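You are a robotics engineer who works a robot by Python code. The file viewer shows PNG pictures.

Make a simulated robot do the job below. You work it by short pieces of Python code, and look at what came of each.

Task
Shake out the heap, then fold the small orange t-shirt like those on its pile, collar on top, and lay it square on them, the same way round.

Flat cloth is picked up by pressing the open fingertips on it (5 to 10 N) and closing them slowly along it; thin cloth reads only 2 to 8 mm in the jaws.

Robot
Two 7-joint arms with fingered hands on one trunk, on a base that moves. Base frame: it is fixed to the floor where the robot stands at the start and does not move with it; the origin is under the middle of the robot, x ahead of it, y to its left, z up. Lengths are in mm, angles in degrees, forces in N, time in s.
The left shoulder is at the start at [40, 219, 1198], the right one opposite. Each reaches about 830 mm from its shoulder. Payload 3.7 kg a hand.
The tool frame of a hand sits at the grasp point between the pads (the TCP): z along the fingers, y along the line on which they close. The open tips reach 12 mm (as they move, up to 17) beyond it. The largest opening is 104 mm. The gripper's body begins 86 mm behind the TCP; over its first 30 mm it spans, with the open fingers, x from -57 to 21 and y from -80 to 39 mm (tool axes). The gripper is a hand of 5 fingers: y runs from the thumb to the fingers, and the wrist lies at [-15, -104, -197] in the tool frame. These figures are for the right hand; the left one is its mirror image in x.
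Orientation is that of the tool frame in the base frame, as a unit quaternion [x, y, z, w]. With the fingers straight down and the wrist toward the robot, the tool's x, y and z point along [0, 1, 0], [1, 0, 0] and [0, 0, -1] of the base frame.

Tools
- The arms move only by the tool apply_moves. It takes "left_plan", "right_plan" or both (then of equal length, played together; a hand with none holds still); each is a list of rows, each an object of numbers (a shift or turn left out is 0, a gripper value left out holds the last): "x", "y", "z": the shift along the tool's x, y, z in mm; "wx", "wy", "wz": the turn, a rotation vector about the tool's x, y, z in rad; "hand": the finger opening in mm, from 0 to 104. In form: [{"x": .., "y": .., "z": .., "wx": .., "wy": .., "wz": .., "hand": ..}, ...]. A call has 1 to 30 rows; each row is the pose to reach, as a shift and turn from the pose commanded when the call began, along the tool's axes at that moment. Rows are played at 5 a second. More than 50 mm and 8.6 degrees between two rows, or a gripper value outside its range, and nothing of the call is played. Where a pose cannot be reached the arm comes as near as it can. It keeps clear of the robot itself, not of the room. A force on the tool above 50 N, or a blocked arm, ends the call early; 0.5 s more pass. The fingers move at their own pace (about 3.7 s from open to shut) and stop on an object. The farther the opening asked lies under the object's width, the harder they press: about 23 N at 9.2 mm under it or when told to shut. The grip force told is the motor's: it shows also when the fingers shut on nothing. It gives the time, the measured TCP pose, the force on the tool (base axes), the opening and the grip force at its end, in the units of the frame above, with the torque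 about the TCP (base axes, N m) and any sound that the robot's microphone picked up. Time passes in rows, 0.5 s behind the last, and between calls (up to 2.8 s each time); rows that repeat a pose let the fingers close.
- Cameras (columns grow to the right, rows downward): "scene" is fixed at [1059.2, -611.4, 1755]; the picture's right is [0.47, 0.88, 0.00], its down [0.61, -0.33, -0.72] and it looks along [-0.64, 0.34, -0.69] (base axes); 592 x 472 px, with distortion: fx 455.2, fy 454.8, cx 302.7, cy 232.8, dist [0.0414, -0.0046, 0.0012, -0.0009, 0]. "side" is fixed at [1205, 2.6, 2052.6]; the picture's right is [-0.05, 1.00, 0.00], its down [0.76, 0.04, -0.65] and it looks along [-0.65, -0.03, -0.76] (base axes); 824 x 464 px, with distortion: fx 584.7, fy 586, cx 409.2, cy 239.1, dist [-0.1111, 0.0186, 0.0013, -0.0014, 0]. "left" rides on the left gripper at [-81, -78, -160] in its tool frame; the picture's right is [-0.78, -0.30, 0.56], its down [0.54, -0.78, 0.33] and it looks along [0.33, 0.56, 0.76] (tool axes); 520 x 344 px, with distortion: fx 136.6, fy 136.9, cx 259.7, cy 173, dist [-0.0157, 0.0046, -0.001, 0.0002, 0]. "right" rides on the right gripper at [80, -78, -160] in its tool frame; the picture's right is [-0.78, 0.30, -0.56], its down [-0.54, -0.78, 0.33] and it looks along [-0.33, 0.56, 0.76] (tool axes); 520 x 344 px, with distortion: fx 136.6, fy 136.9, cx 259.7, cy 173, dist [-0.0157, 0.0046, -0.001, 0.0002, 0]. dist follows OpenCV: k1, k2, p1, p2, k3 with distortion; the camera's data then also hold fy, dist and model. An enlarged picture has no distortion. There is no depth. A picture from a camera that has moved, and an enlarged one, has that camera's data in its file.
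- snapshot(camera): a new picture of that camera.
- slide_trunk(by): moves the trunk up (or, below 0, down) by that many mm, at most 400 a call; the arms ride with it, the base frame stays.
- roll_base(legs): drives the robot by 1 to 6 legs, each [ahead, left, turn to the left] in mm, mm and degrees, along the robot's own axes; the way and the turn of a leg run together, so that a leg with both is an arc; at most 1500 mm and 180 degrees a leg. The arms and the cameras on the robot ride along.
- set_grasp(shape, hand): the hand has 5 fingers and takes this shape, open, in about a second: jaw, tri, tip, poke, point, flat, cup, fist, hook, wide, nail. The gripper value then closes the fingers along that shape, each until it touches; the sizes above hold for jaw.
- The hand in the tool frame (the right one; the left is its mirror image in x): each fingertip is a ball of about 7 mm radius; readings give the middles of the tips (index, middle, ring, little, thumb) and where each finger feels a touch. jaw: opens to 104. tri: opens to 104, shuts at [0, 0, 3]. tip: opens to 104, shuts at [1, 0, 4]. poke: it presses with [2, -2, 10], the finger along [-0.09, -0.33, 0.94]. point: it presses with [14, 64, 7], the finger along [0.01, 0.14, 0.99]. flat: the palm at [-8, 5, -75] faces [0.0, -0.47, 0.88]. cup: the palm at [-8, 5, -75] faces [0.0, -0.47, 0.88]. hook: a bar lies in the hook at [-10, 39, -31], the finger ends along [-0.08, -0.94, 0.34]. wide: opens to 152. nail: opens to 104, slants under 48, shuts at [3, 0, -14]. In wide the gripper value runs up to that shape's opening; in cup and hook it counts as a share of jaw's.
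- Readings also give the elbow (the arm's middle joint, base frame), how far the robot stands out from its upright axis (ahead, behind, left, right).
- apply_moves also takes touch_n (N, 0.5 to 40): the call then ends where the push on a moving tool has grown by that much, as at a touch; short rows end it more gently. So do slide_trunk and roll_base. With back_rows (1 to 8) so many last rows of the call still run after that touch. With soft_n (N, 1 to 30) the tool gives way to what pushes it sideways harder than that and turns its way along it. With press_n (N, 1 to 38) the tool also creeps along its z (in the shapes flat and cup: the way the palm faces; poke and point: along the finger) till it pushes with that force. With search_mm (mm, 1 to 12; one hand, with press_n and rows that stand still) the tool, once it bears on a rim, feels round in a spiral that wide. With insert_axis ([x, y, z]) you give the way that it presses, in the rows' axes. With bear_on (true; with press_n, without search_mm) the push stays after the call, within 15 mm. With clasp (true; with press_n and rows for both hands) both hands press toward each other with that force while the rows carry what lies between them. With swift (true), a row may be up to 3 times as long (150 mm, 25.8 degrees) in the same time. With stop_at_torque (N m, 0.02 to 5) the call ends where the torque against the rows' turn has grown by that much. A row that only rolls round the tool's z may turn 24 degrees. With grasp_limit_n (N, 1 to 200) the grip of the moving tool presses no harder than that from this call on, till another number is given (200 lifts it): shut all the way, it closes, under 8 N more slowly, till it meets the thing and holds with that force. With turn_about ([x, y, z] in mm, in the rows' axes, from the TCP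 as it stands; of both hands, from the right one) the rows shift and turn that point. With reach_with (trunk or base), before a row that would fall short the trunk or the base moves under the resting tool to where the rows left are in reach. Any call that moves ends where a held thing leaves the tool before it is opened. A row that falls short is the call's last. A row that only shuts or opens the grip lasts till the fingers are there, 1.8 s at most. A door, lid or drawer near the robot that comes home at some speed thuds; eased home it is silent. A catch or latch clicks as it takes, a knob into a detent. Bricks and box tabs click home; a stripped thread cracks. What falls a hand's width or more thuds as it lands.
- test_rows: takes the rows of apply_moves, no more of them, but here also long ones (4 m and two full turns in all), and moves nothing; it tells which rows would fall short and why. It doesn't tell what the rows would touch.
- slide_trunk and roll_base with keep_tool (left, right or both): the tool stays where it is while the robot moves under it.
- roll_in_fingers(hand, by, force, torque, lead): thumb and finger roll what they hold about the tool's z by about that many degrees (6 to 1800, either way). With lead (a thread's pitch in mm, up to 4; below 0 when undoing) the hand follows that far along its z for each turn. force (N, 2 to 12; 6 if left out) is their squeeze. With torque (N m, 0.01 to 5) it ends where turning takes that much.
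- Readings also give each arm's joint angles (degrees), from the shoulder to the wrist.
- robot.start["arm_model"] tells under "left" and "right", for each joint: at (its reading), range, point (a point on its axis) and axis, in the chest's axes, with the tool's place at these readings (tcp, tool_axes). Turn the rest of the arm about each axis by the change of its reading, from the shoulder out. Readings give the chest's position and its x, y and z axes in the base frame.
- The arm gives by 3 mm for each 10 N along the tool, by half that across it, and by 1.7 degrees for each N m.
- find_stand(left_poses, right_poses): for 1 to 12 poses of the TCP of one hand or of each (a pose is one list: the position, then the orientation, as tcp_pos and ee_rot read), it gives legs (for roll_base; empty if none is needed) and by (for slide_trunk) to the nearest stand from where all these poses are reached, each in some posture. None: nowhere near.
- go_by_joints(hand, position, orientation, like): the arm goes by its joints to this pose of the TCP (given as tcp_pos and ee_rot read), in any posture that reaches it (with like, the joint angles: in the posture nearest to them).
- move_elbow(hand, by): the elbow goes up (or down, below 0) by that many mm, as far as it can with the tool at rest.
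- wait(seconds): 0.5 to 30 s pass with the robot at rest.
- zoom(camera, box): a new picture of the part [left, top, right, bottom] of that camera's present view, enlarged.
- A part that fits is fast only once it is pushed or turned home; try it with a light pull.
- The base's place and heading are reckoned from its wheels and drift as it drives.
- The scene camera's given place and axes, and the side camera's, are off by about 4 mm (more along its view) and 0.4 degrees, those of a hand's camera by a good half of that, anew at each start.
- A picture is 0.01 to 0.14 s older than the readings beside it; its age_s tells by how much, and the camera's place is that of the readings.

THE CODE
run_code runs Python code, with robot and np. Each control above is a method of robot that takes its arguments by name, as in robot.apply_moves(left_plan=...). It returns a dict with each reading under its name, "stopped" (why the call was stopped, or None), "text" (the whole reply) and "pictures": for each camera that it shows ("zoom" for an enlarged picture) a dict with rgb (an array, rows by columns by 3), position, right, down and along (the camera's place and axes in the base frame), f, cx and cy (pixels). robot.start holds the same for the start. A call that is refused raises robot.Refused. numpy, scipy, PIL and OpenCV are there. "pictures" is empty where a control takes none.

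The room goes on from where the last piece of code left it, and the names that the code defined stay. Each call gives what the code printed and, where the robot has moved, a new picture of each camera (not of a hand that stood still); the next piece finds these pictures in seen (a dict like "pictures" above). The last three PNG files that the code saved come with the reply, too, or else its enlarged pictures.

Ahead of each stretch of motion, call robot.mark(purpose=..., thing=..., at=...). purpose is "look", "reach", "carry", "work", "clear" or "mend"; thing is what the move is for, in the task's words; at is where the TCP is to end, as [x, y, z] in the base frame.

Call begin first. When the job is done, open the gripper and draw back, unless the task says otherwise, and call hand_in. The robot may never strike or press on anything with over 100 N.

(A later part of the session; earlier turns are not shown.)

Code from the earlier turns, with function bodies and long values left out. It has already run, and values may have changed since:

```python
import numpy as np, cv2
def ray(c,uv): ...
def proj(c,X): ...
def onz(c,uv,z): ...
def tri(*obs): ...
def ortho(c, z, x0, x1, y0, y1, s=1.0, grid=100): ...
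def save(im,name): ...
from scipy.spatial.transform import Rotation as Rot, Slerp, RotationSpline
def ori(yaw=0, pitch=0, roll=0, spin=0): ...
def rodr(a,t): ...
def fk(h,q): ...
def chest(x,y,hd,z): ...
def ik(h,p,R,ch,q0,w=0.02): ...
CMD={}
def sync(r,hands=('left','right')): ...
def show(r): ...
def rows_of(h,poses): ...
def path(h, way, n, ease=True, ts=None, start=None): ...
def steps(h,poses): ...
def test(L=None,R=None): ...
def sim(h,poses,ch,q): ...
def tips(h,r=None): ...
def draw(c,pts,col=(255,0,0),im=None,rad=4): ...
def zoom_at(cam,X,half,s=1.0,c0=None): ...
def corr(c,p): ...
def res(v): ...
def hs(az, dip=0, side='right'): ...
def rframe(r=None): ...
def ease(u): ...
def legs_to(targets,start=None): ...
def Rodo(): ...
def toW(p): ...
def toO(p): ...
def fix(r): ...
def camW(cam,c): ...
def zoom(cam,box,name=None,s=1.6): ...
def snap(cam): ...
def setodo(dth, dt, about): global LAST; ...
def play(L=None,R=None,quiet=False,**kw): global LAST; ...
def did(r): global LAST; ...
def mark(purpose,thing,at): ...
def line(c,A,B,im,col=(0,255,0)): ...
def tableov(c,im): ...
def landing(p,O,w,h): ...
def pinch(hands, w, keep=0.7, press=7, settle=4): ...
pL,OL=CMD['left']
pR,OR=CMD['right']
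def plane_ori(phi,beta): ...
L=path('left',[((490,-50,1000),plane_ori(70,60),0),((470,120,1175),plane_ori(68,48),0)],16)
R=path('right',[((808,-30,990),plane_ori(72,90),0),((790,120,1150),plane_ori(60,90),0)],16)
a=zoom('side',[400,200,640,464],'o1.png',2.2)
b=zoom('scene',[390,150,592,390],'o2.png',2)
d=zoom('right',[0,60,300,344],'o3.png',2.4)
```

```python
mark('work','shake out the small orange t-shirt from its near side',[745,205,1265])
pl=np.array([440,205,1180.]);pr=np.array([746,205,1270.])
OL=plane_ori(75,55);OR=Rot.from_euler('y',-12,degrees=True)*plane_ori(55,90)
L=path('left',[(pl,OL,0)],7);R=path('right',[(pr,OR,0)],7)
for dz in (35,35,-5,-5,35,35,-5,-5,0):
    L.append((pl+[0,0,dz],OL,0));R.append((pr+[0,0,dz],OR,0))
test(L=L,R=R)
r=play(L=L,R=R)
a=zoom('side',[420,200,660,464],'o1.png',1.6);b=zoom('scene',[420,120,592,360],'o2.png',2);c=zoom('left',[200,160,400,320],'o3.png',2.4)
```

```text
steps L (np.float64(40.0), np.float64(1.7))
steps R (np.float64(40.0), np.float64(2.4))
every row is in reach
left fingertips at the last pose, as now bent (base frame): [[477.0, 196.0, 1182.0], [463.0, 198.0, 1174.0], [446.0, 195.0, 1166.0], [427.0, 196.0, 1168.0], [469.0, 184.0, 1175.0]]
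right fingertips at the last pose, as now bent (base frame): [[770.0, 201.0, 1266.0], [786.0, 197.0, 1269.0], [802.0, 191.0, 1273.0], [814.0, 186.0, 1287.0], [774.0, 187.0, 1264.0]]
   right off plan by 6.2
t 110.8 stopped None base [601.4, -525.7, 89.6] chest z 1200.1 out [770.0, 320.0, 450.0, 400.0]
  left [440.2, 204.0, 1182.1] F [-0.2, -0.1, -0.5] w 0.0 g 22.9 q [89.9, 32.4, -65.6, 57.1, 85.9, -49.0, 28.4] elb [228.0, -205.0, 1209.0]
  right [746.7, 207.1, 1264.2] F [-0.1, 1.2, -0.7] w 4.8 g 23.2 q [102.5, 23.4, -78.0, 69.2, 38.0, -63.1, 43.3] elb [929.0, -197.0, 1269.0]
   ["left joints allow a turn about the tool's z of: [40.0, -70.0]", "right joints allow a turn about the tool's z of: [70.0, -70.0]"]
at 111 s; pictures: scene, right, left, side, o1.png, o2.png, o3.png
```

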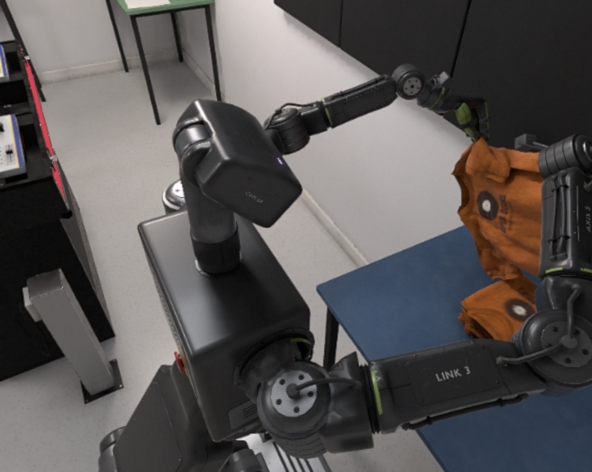

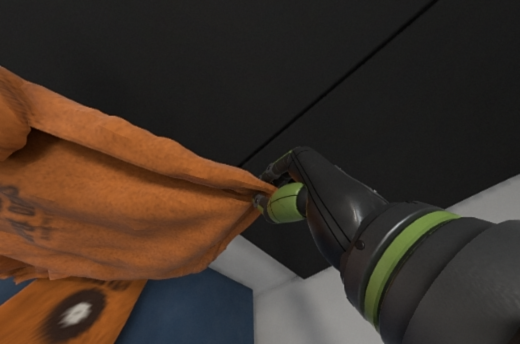

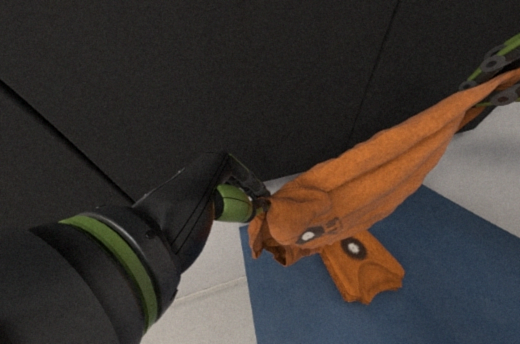

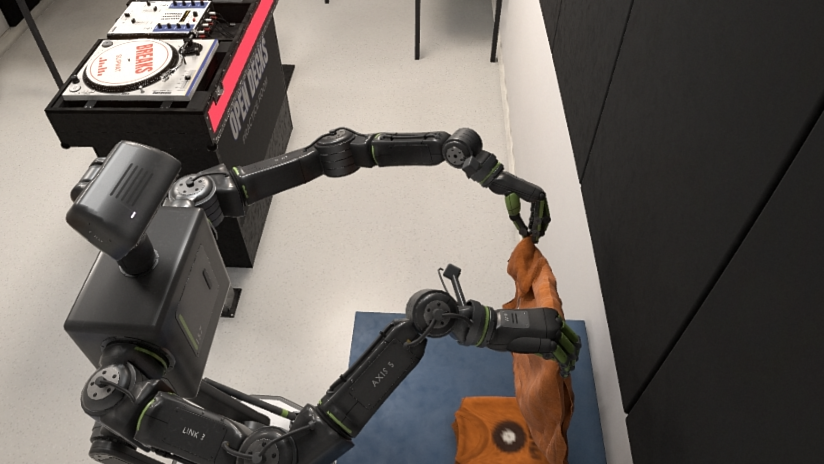

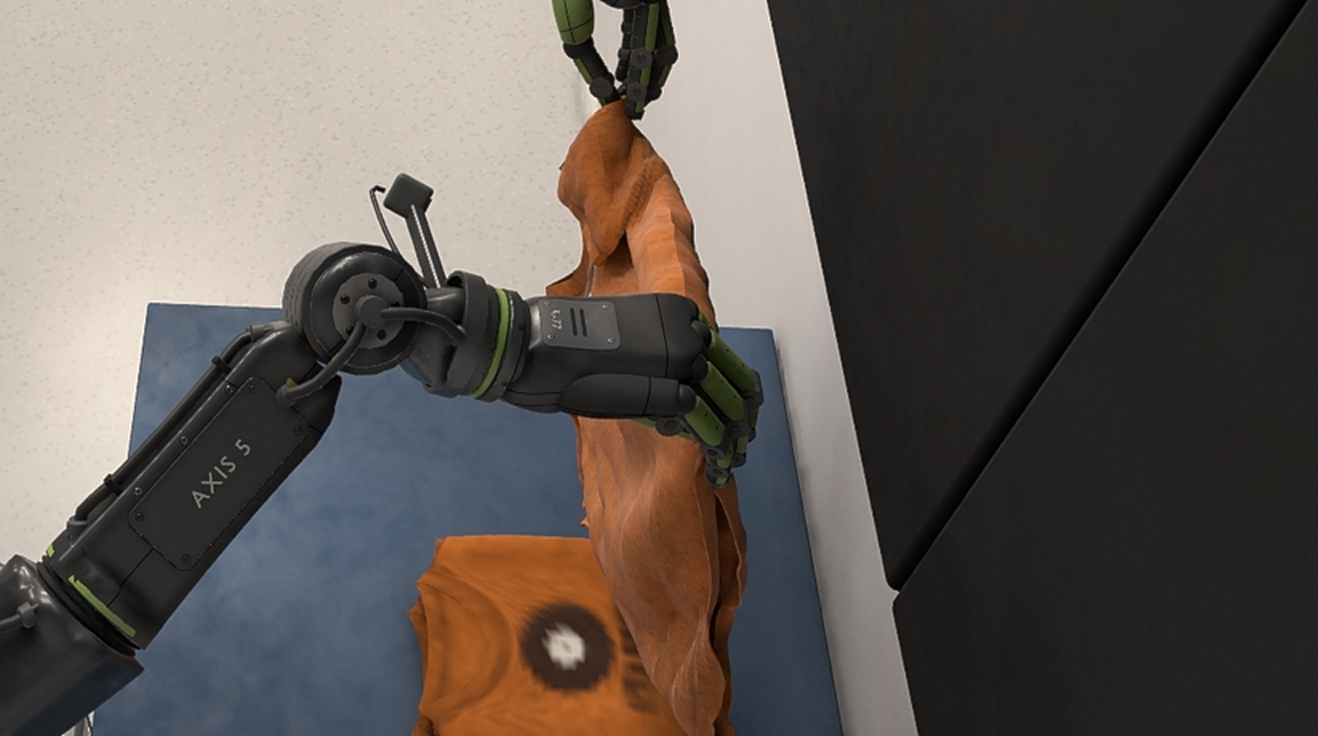

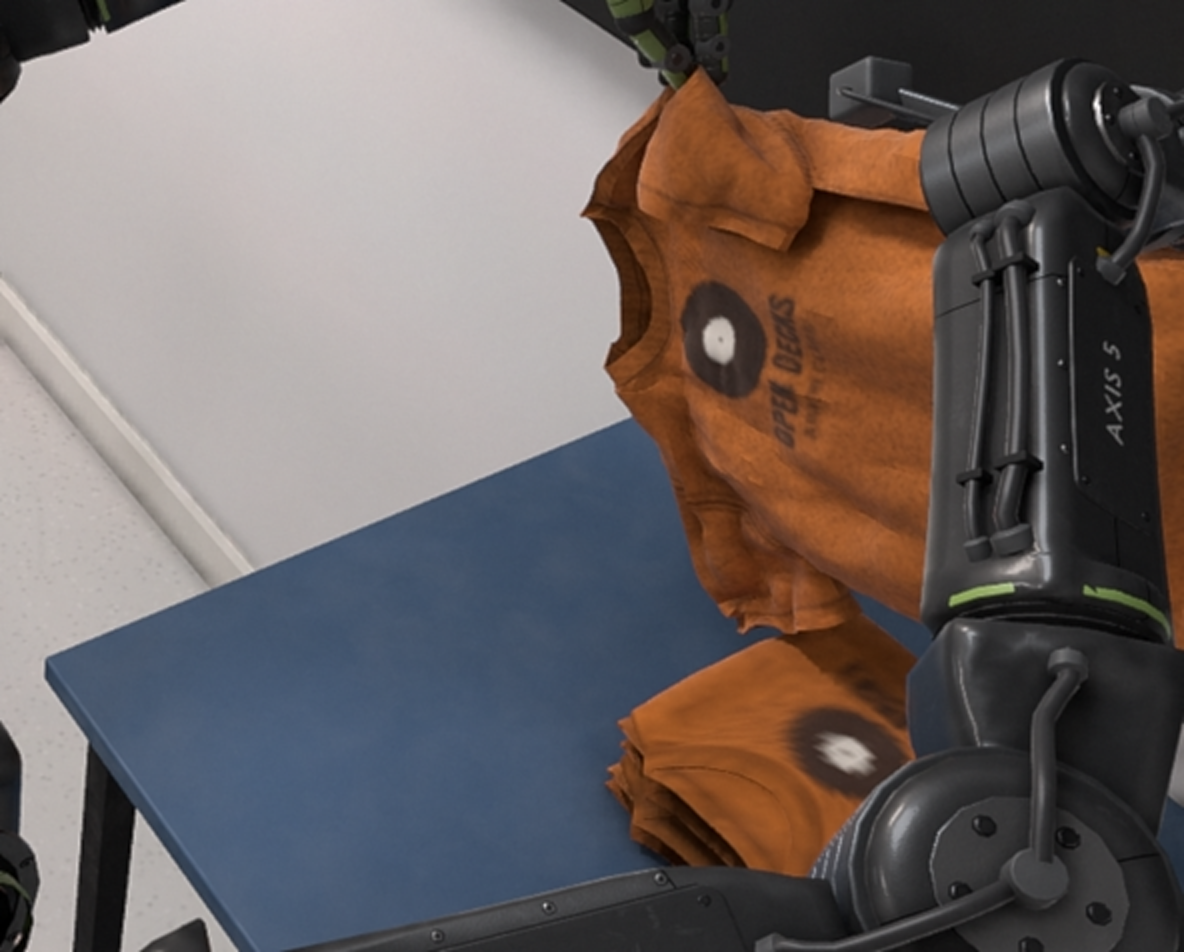

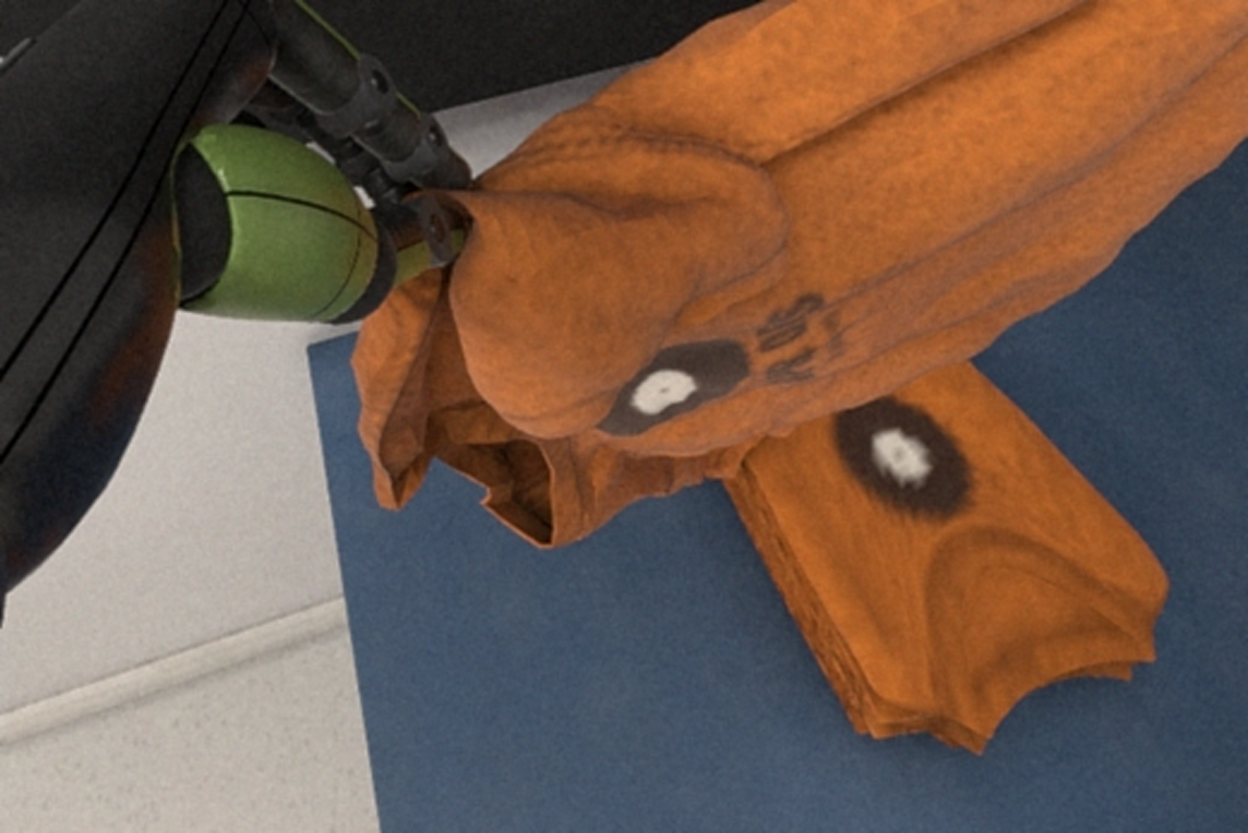

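```python
mark('work','spread the small orange t-shirt on the table, back up',[790,-112,868])
wl=[((424,228,1180),plane_ori(70,55)),((420,165,1105),plane_ori(68,55)),((422,70,1020),plane_ori(66,58)),((442,-25,935),plane_ori(68,62)),((470,-112,880),plane_ori(72,68))]
wr=[((743,228,1205),plane_ori(58,90)),((740,165,1120),plane_ori(62,90)),((743,70,1025),plane_ori(68,90)),((763,-25,930),plane_ori(72,90)),((791,-112,868),plane_ori(78,90))]
ts=[0.16,0.36,0.58,0.8,1]
L=path('left',[(p,O,0) for p,O in wl],26,ts=ts);R=path('right',[(p,O,0) for p,O in wr],26,ts=ts)
print([round(np.linalg.norm(l[0]-r_[0])) for l,r_ in zip(L,R)])
test(L=L,R=R)
r=play(L=L,R=R)
a=zoom('side',[310,290,570,464],'o1.png',1.7);b=zoom('scene',[320,220,560,440],'o2.png',2)
```

```text
[318, 319, 319, 320, 320, 320, 320, 320, 320, 320, 320, 320, 321, 321, 321, 321, 321, 321, 321, 321, 321, 321, 321, 321, 321, 321]
steps L (np.float64(29.2), np.float64(1.4))
steps R (np.float64(30.7), np.float64(2.8))
every row is in reach
left fingertips at the last pose, as now bent (base frame): [[500.0, -120.0, 880.0], [485.0, -117.0, 874.0], [467.0, -122.0, 871.0], [448.0, -122.0, 876.0], [492.0, -132.0, 874.0]]
right fingertips at the last pose, as now bent (base frame): [[810.0, -119.0, 866.0], [826.0, -123.0, 867.0], [843.0, -128.0, 870.0], [858.0, -129.0, 882.0], [814.0, -132.0, 869.0]]
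t 117.0 stopped None base [601.4, -525.7, 89.6] chest z 1197.4 out [460.0, 320.0, 550.0, 550.0]
  left [470.2, -112.7, 881.5] F [0.3, 0.0, -0.4] w 0.0 g 23.1 q [26.1, 58.9, -62.4, 133.1, -3.1, -53.1, 90.6] elb [119.0, -395.0, 1041.0]
  right [792.1, -113.1, 868.3] F [-0.2, 0.5, -0.4] w 4.8 g 23.0 q [59.3, 59.3, -94.2, 133.4, 7.0, -73.7, 89.7] elb [1082.0, -335.0, 1105.0]
   ["left joints allow a turn about the tool's z of: [320.0, -70.0]", "right joints allow a turn about the tool's z of: [50.0, -60.0]"]
at 117 s; pictures: scene, right, left, side, o1.png, o2.png
```

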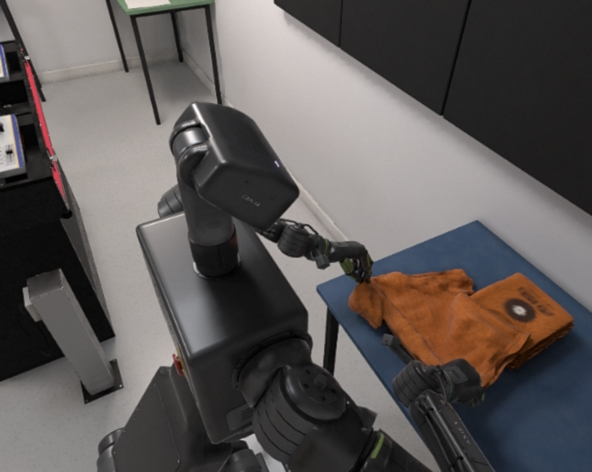

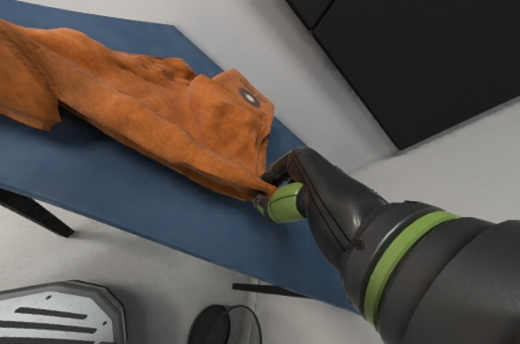

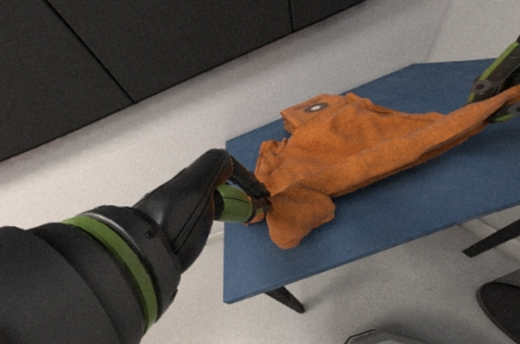

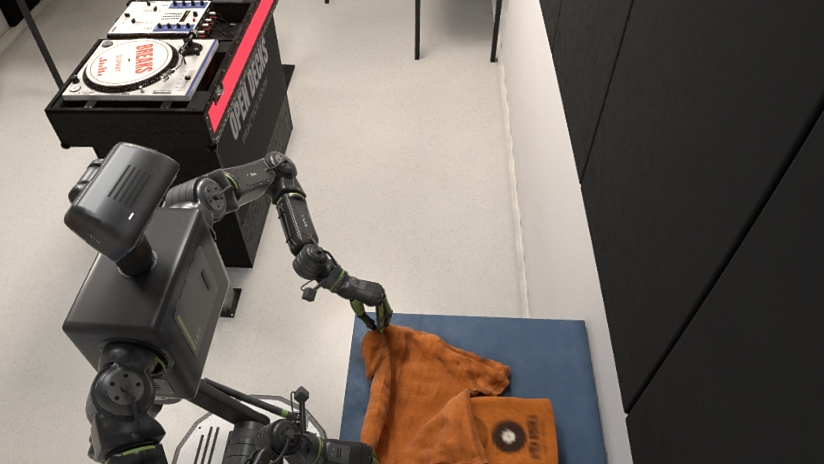

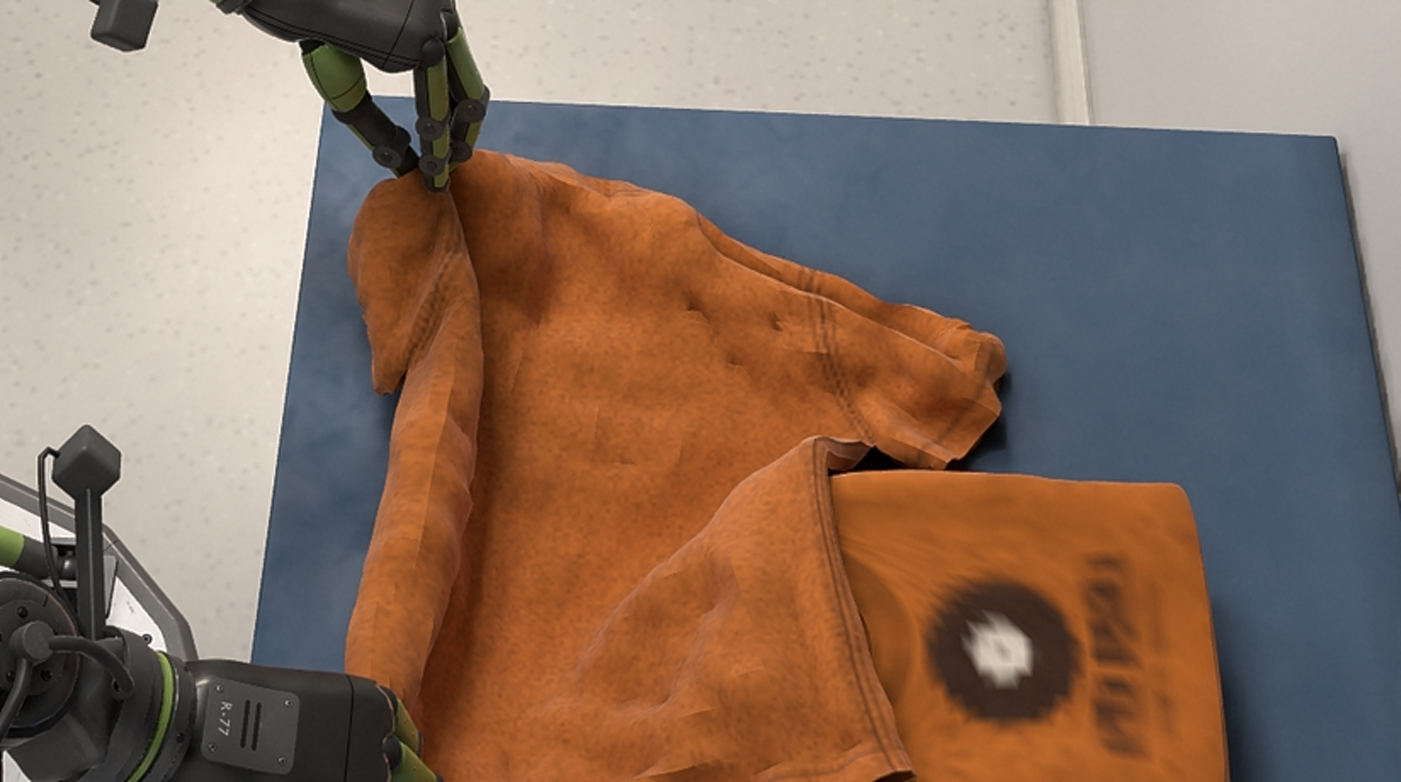

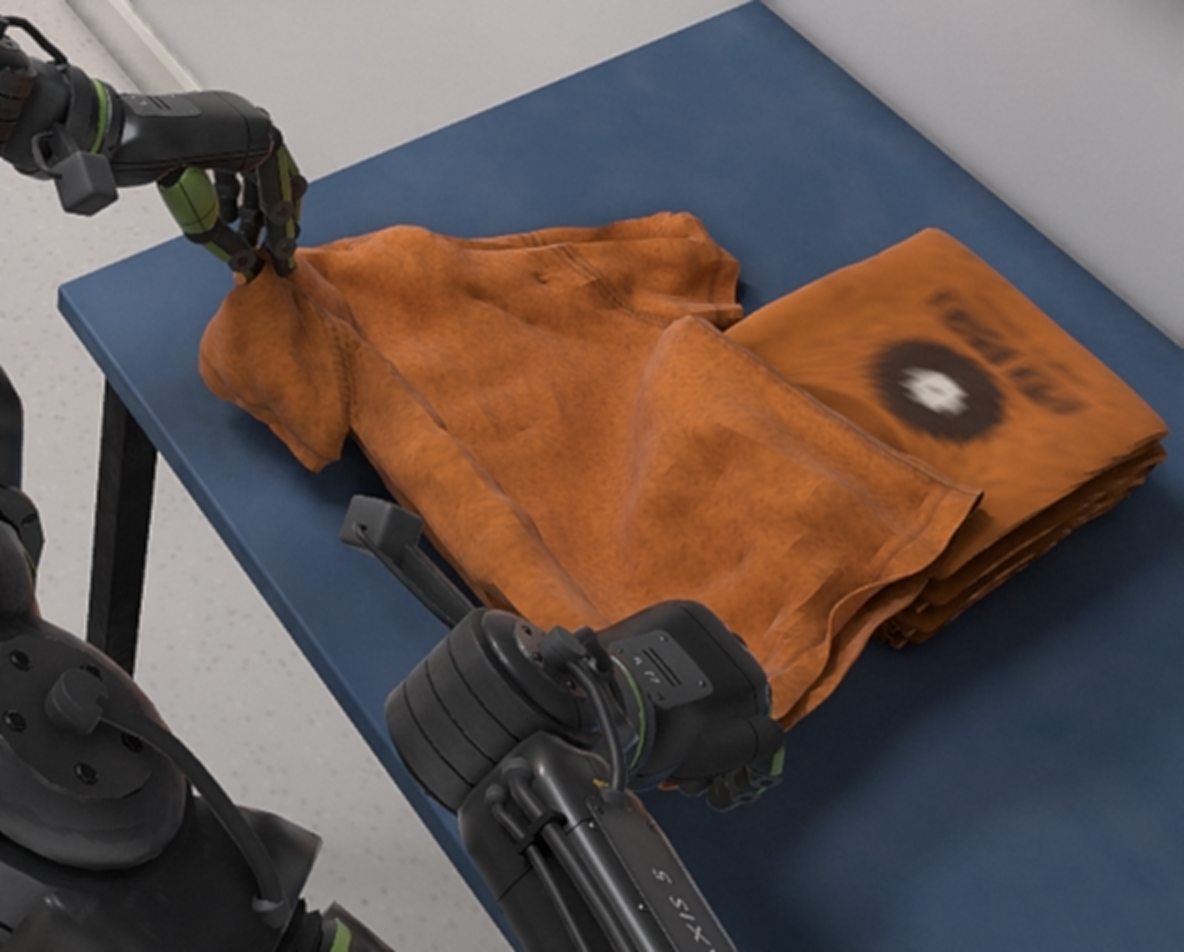

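```python
a2=zoom('side',[365,305,520,400],'o2.png',1.8);b2=zoom('scene',[350,245,490,345],'o3.png',2)
save(np.hstack([ortho(cc,790,330,900,-260,260,1.45,50) for cc in (a,b)]),'o1.png')
```

```text
at 117 s; pictures: o2.png, o3.png, o1.png
```

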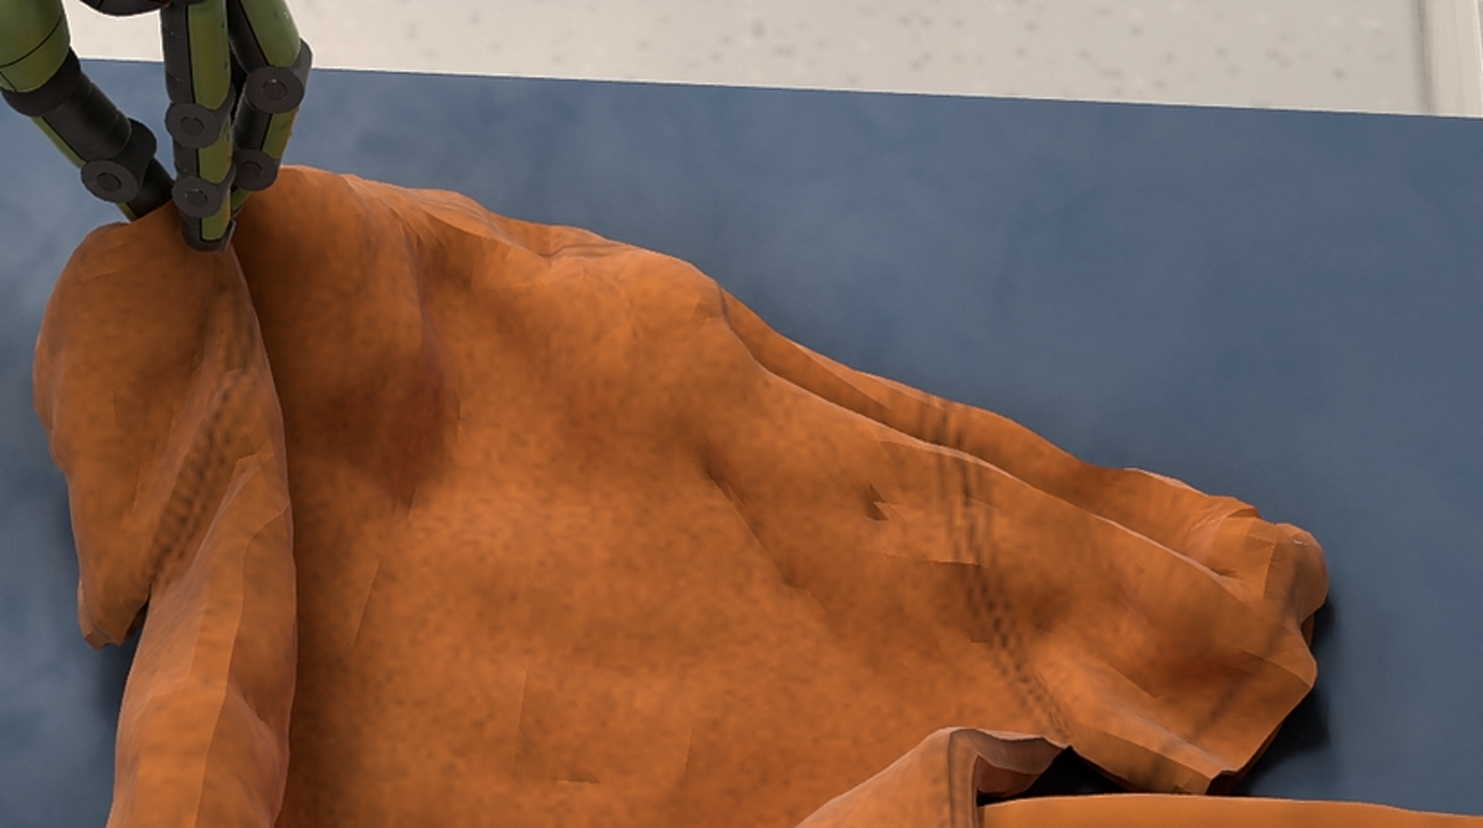

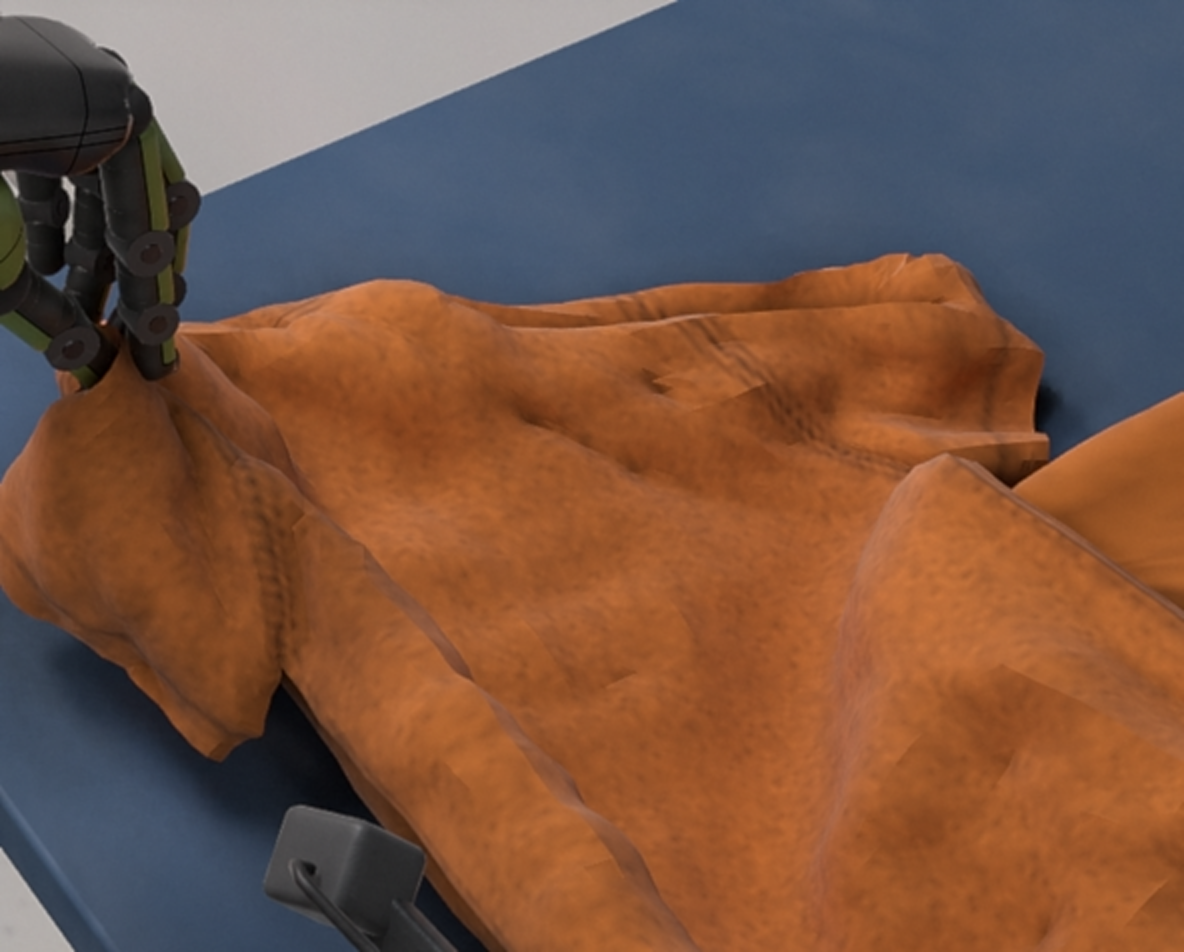

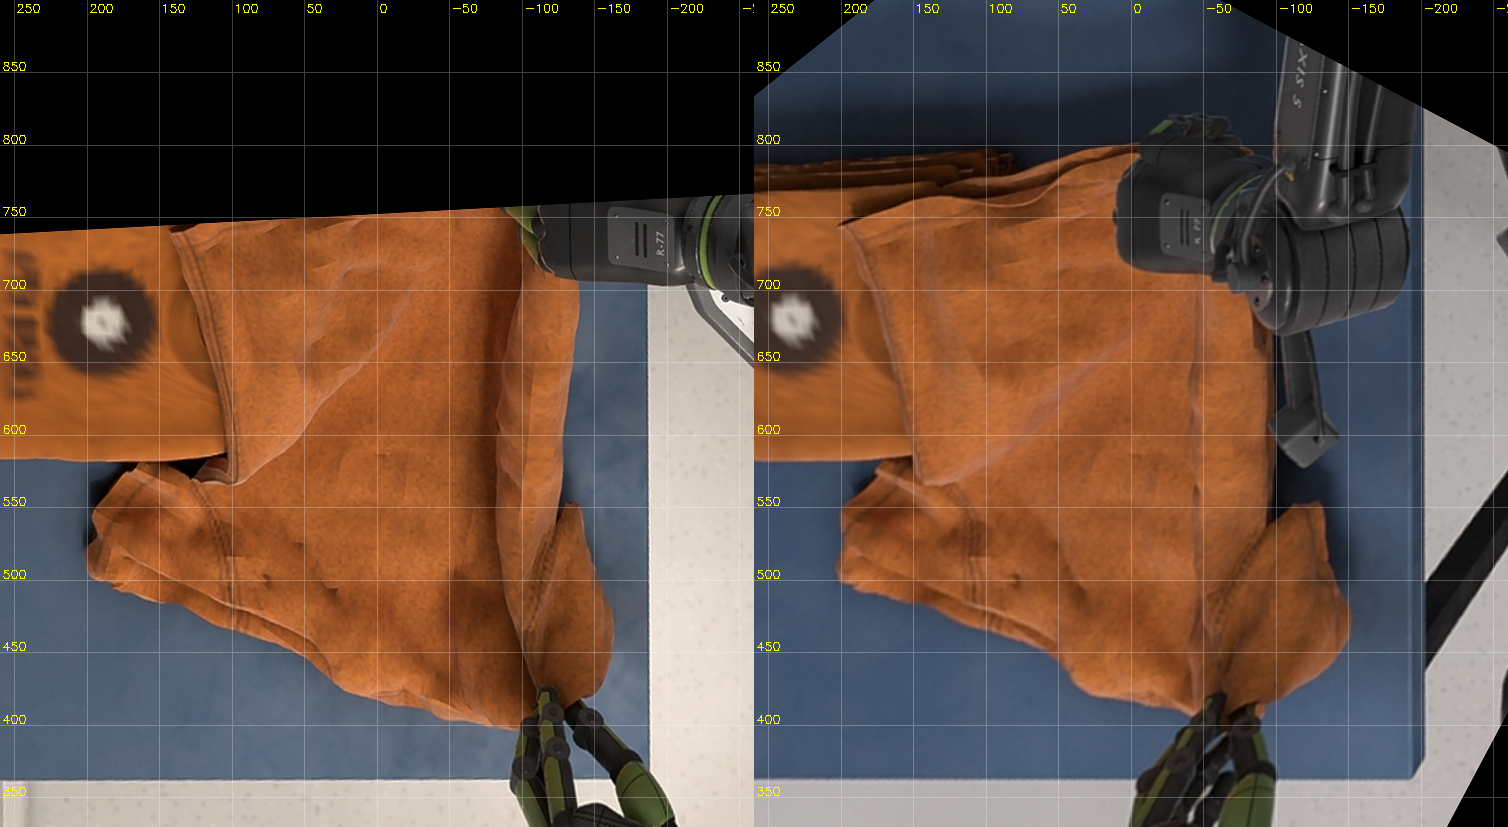

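```python
mark('work','spread the small orange t-shirt: set the near side down',[808,-80,818])
L=path('left',[((478,-108,850),plane_ori(80,72),0),((490,-80,812),plane_ori(92,78),0)],7)
R=path('right',[((799,-108,845),plane_ori(84,90),0),((808,-80,818),plane_ori(92,90),0)],7)
r=play(L=L,R=R)
mark('clear','small orange t-shirt',[830,-110,890])
pL,OL=CMD['left'];pR,OR=CMD['right']
L=[(pL,OL,46)]+path('left',[((490,-85,850),plane_ori(90,82),46),((480,-150,905),ori(60),46)],9)
R=[(pR,OR,46)]+path('right',[((810,-82,850),ori(90),46),((830,-110,890),ori(90),46)],9)
r=play(L=L,R=R)
a=zoom('side',[310,290,570,464],'o1.png',1.7);b=zoom('scene',[320,220,560,440],'o2.png',2);d=zoom('right',[90,60,330,290],'o3.png',2.4)
```

```text
t 119.2 stopped None base [601.4, -525.7, 89.6] chest z 1196.8 out [500.0, 320.0, 500.0, 540.0]
  left [490.0, -80.4, 812.6] F [-0.2, -0.4, 0.1] w 0.0 g 23.0 q [40.3, 43.5, -68.4, 115.2, 22.9, -67.3, 74.9] elb [177.0, -320.0, 1017.0]
  right [809.5, -80.4, 818.3] F [-0.3, 0.2, -0.4] w 4.8 g 23.5 q [62.5, 55.8, -93.1, 116.8, 28.2, -62.6, 78.0] elb [1071.0, -317.0, 1107.0]
   ["left joints allow a turn about the tool's z of: [50.0, -110.0]", "right joints allow a turn about the tool's z of: [110.0, -40.0]"]
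t 123.3 stopped None base [601.4, -525.7, 89.6] chest z 1197.0 out [480.0, 320.0, 540.0, 560.0]
  left [480.1, -149.2, 905.2] F [0.0, -0.5, 0.2] w 45.4 g 0.2 q [51.3, 54.1, -69.9, 135.6, 38.0, -71.5, 49.6] elb [136.0, -321.0, 1077.0]
  right [831.7, -110.8, 890.2] F [-0.1, 0.2, -0.2] w 47.0 g 0.1 q [69.2, 65.9, -91.1, 130.4, 34.1, -67.9, 76.0] elb [1100.0, -351.0, 1145.0]
   ["left joints allow a turn about the tool's z of: [230.0, -50.0]", "right joints allow a turn about the tool's z of: [100.0, -230.0]"]
at 123 s; pictures: scene, right, left, side, o1.png, o2.png, o3.png
```

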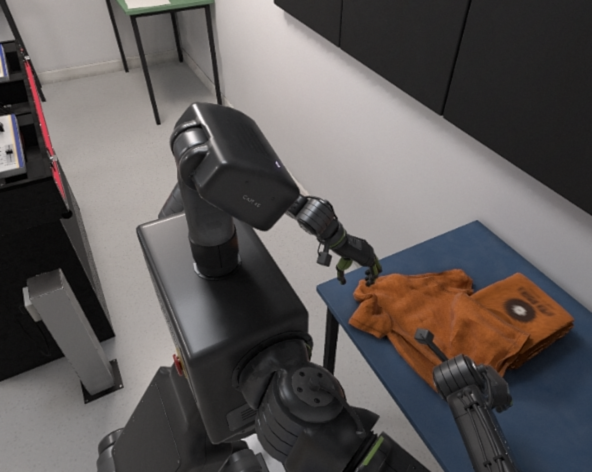

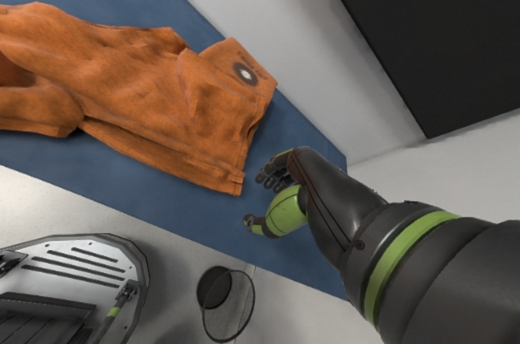

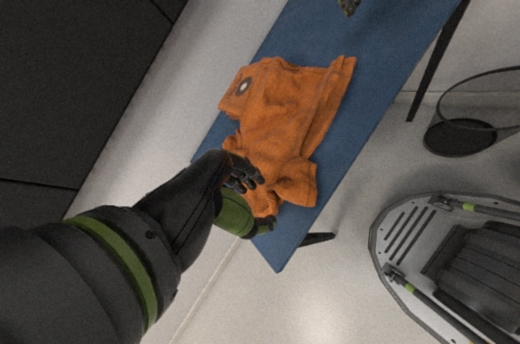

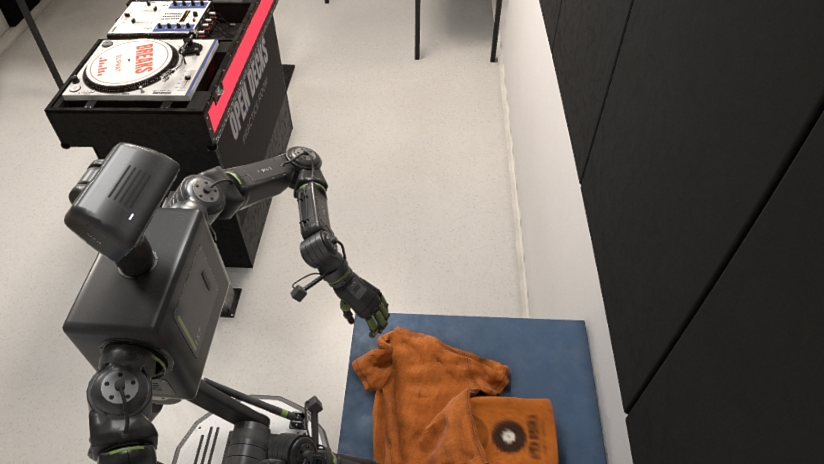

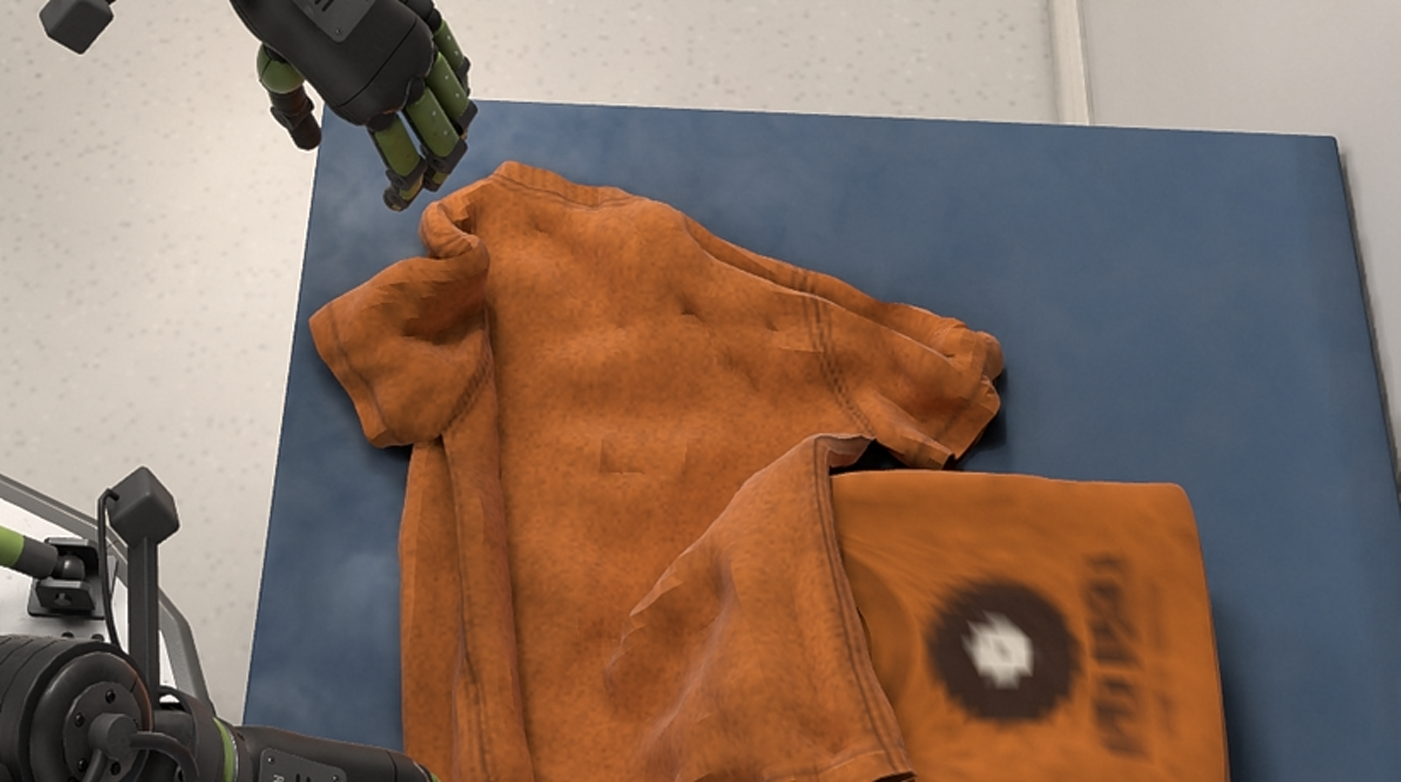

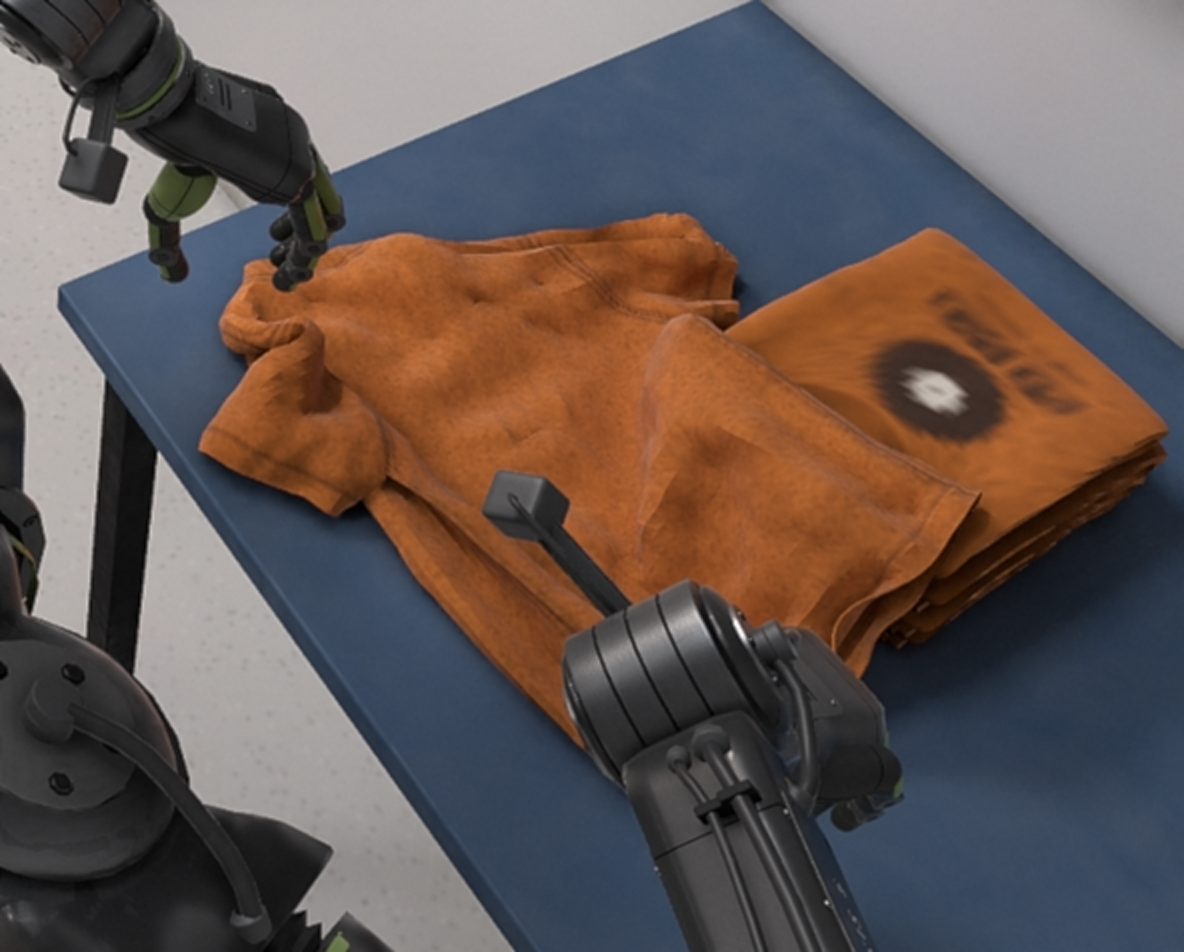

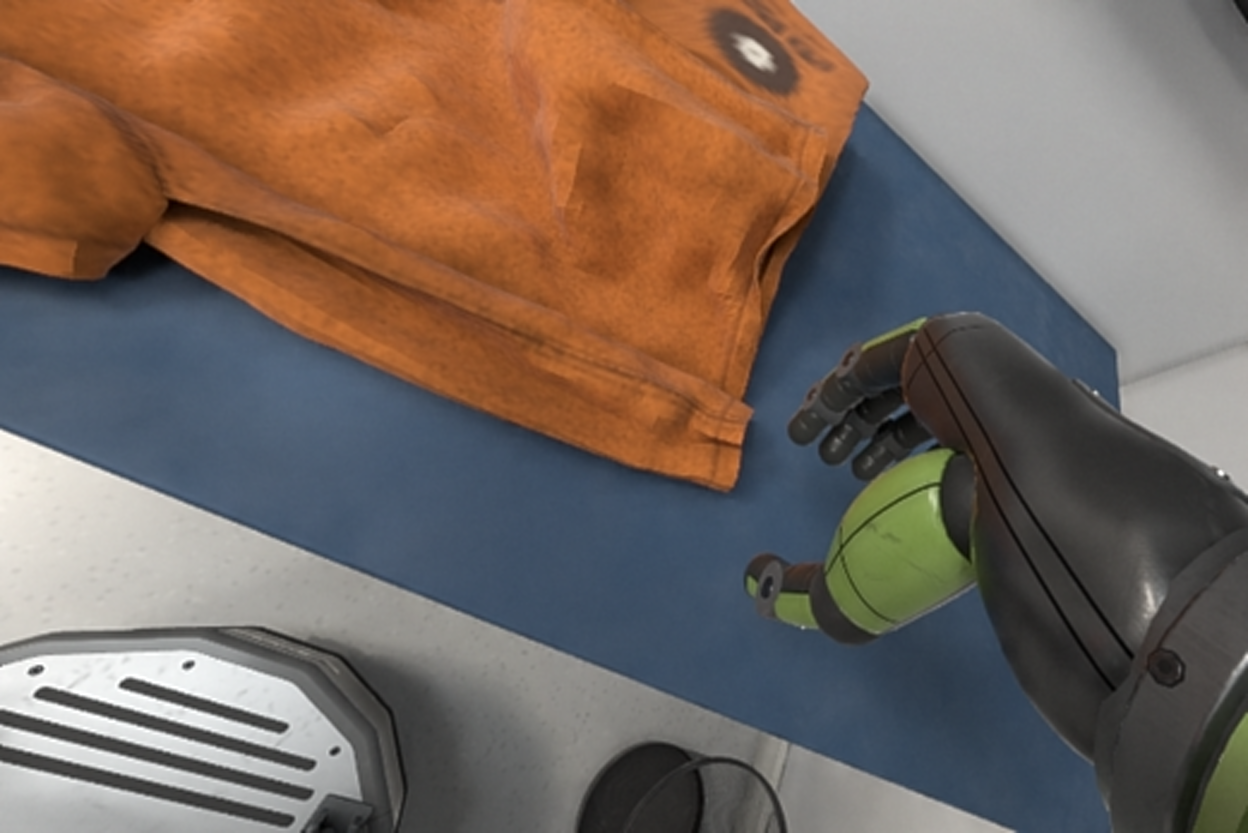

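```python
d2=zoom('right',[180,130,290,220],'o2.png',2.2);c=zoom('left',[260,30,380,230],'o3.png',2.6)
save(np.hstack([ortho(cc,790,370,870,-200,40,1.9,25) for cc in (a,d,c)]),'o1.png')
```

```text
at 123 s; pictures: o2.png, o3.png, o1.png
```

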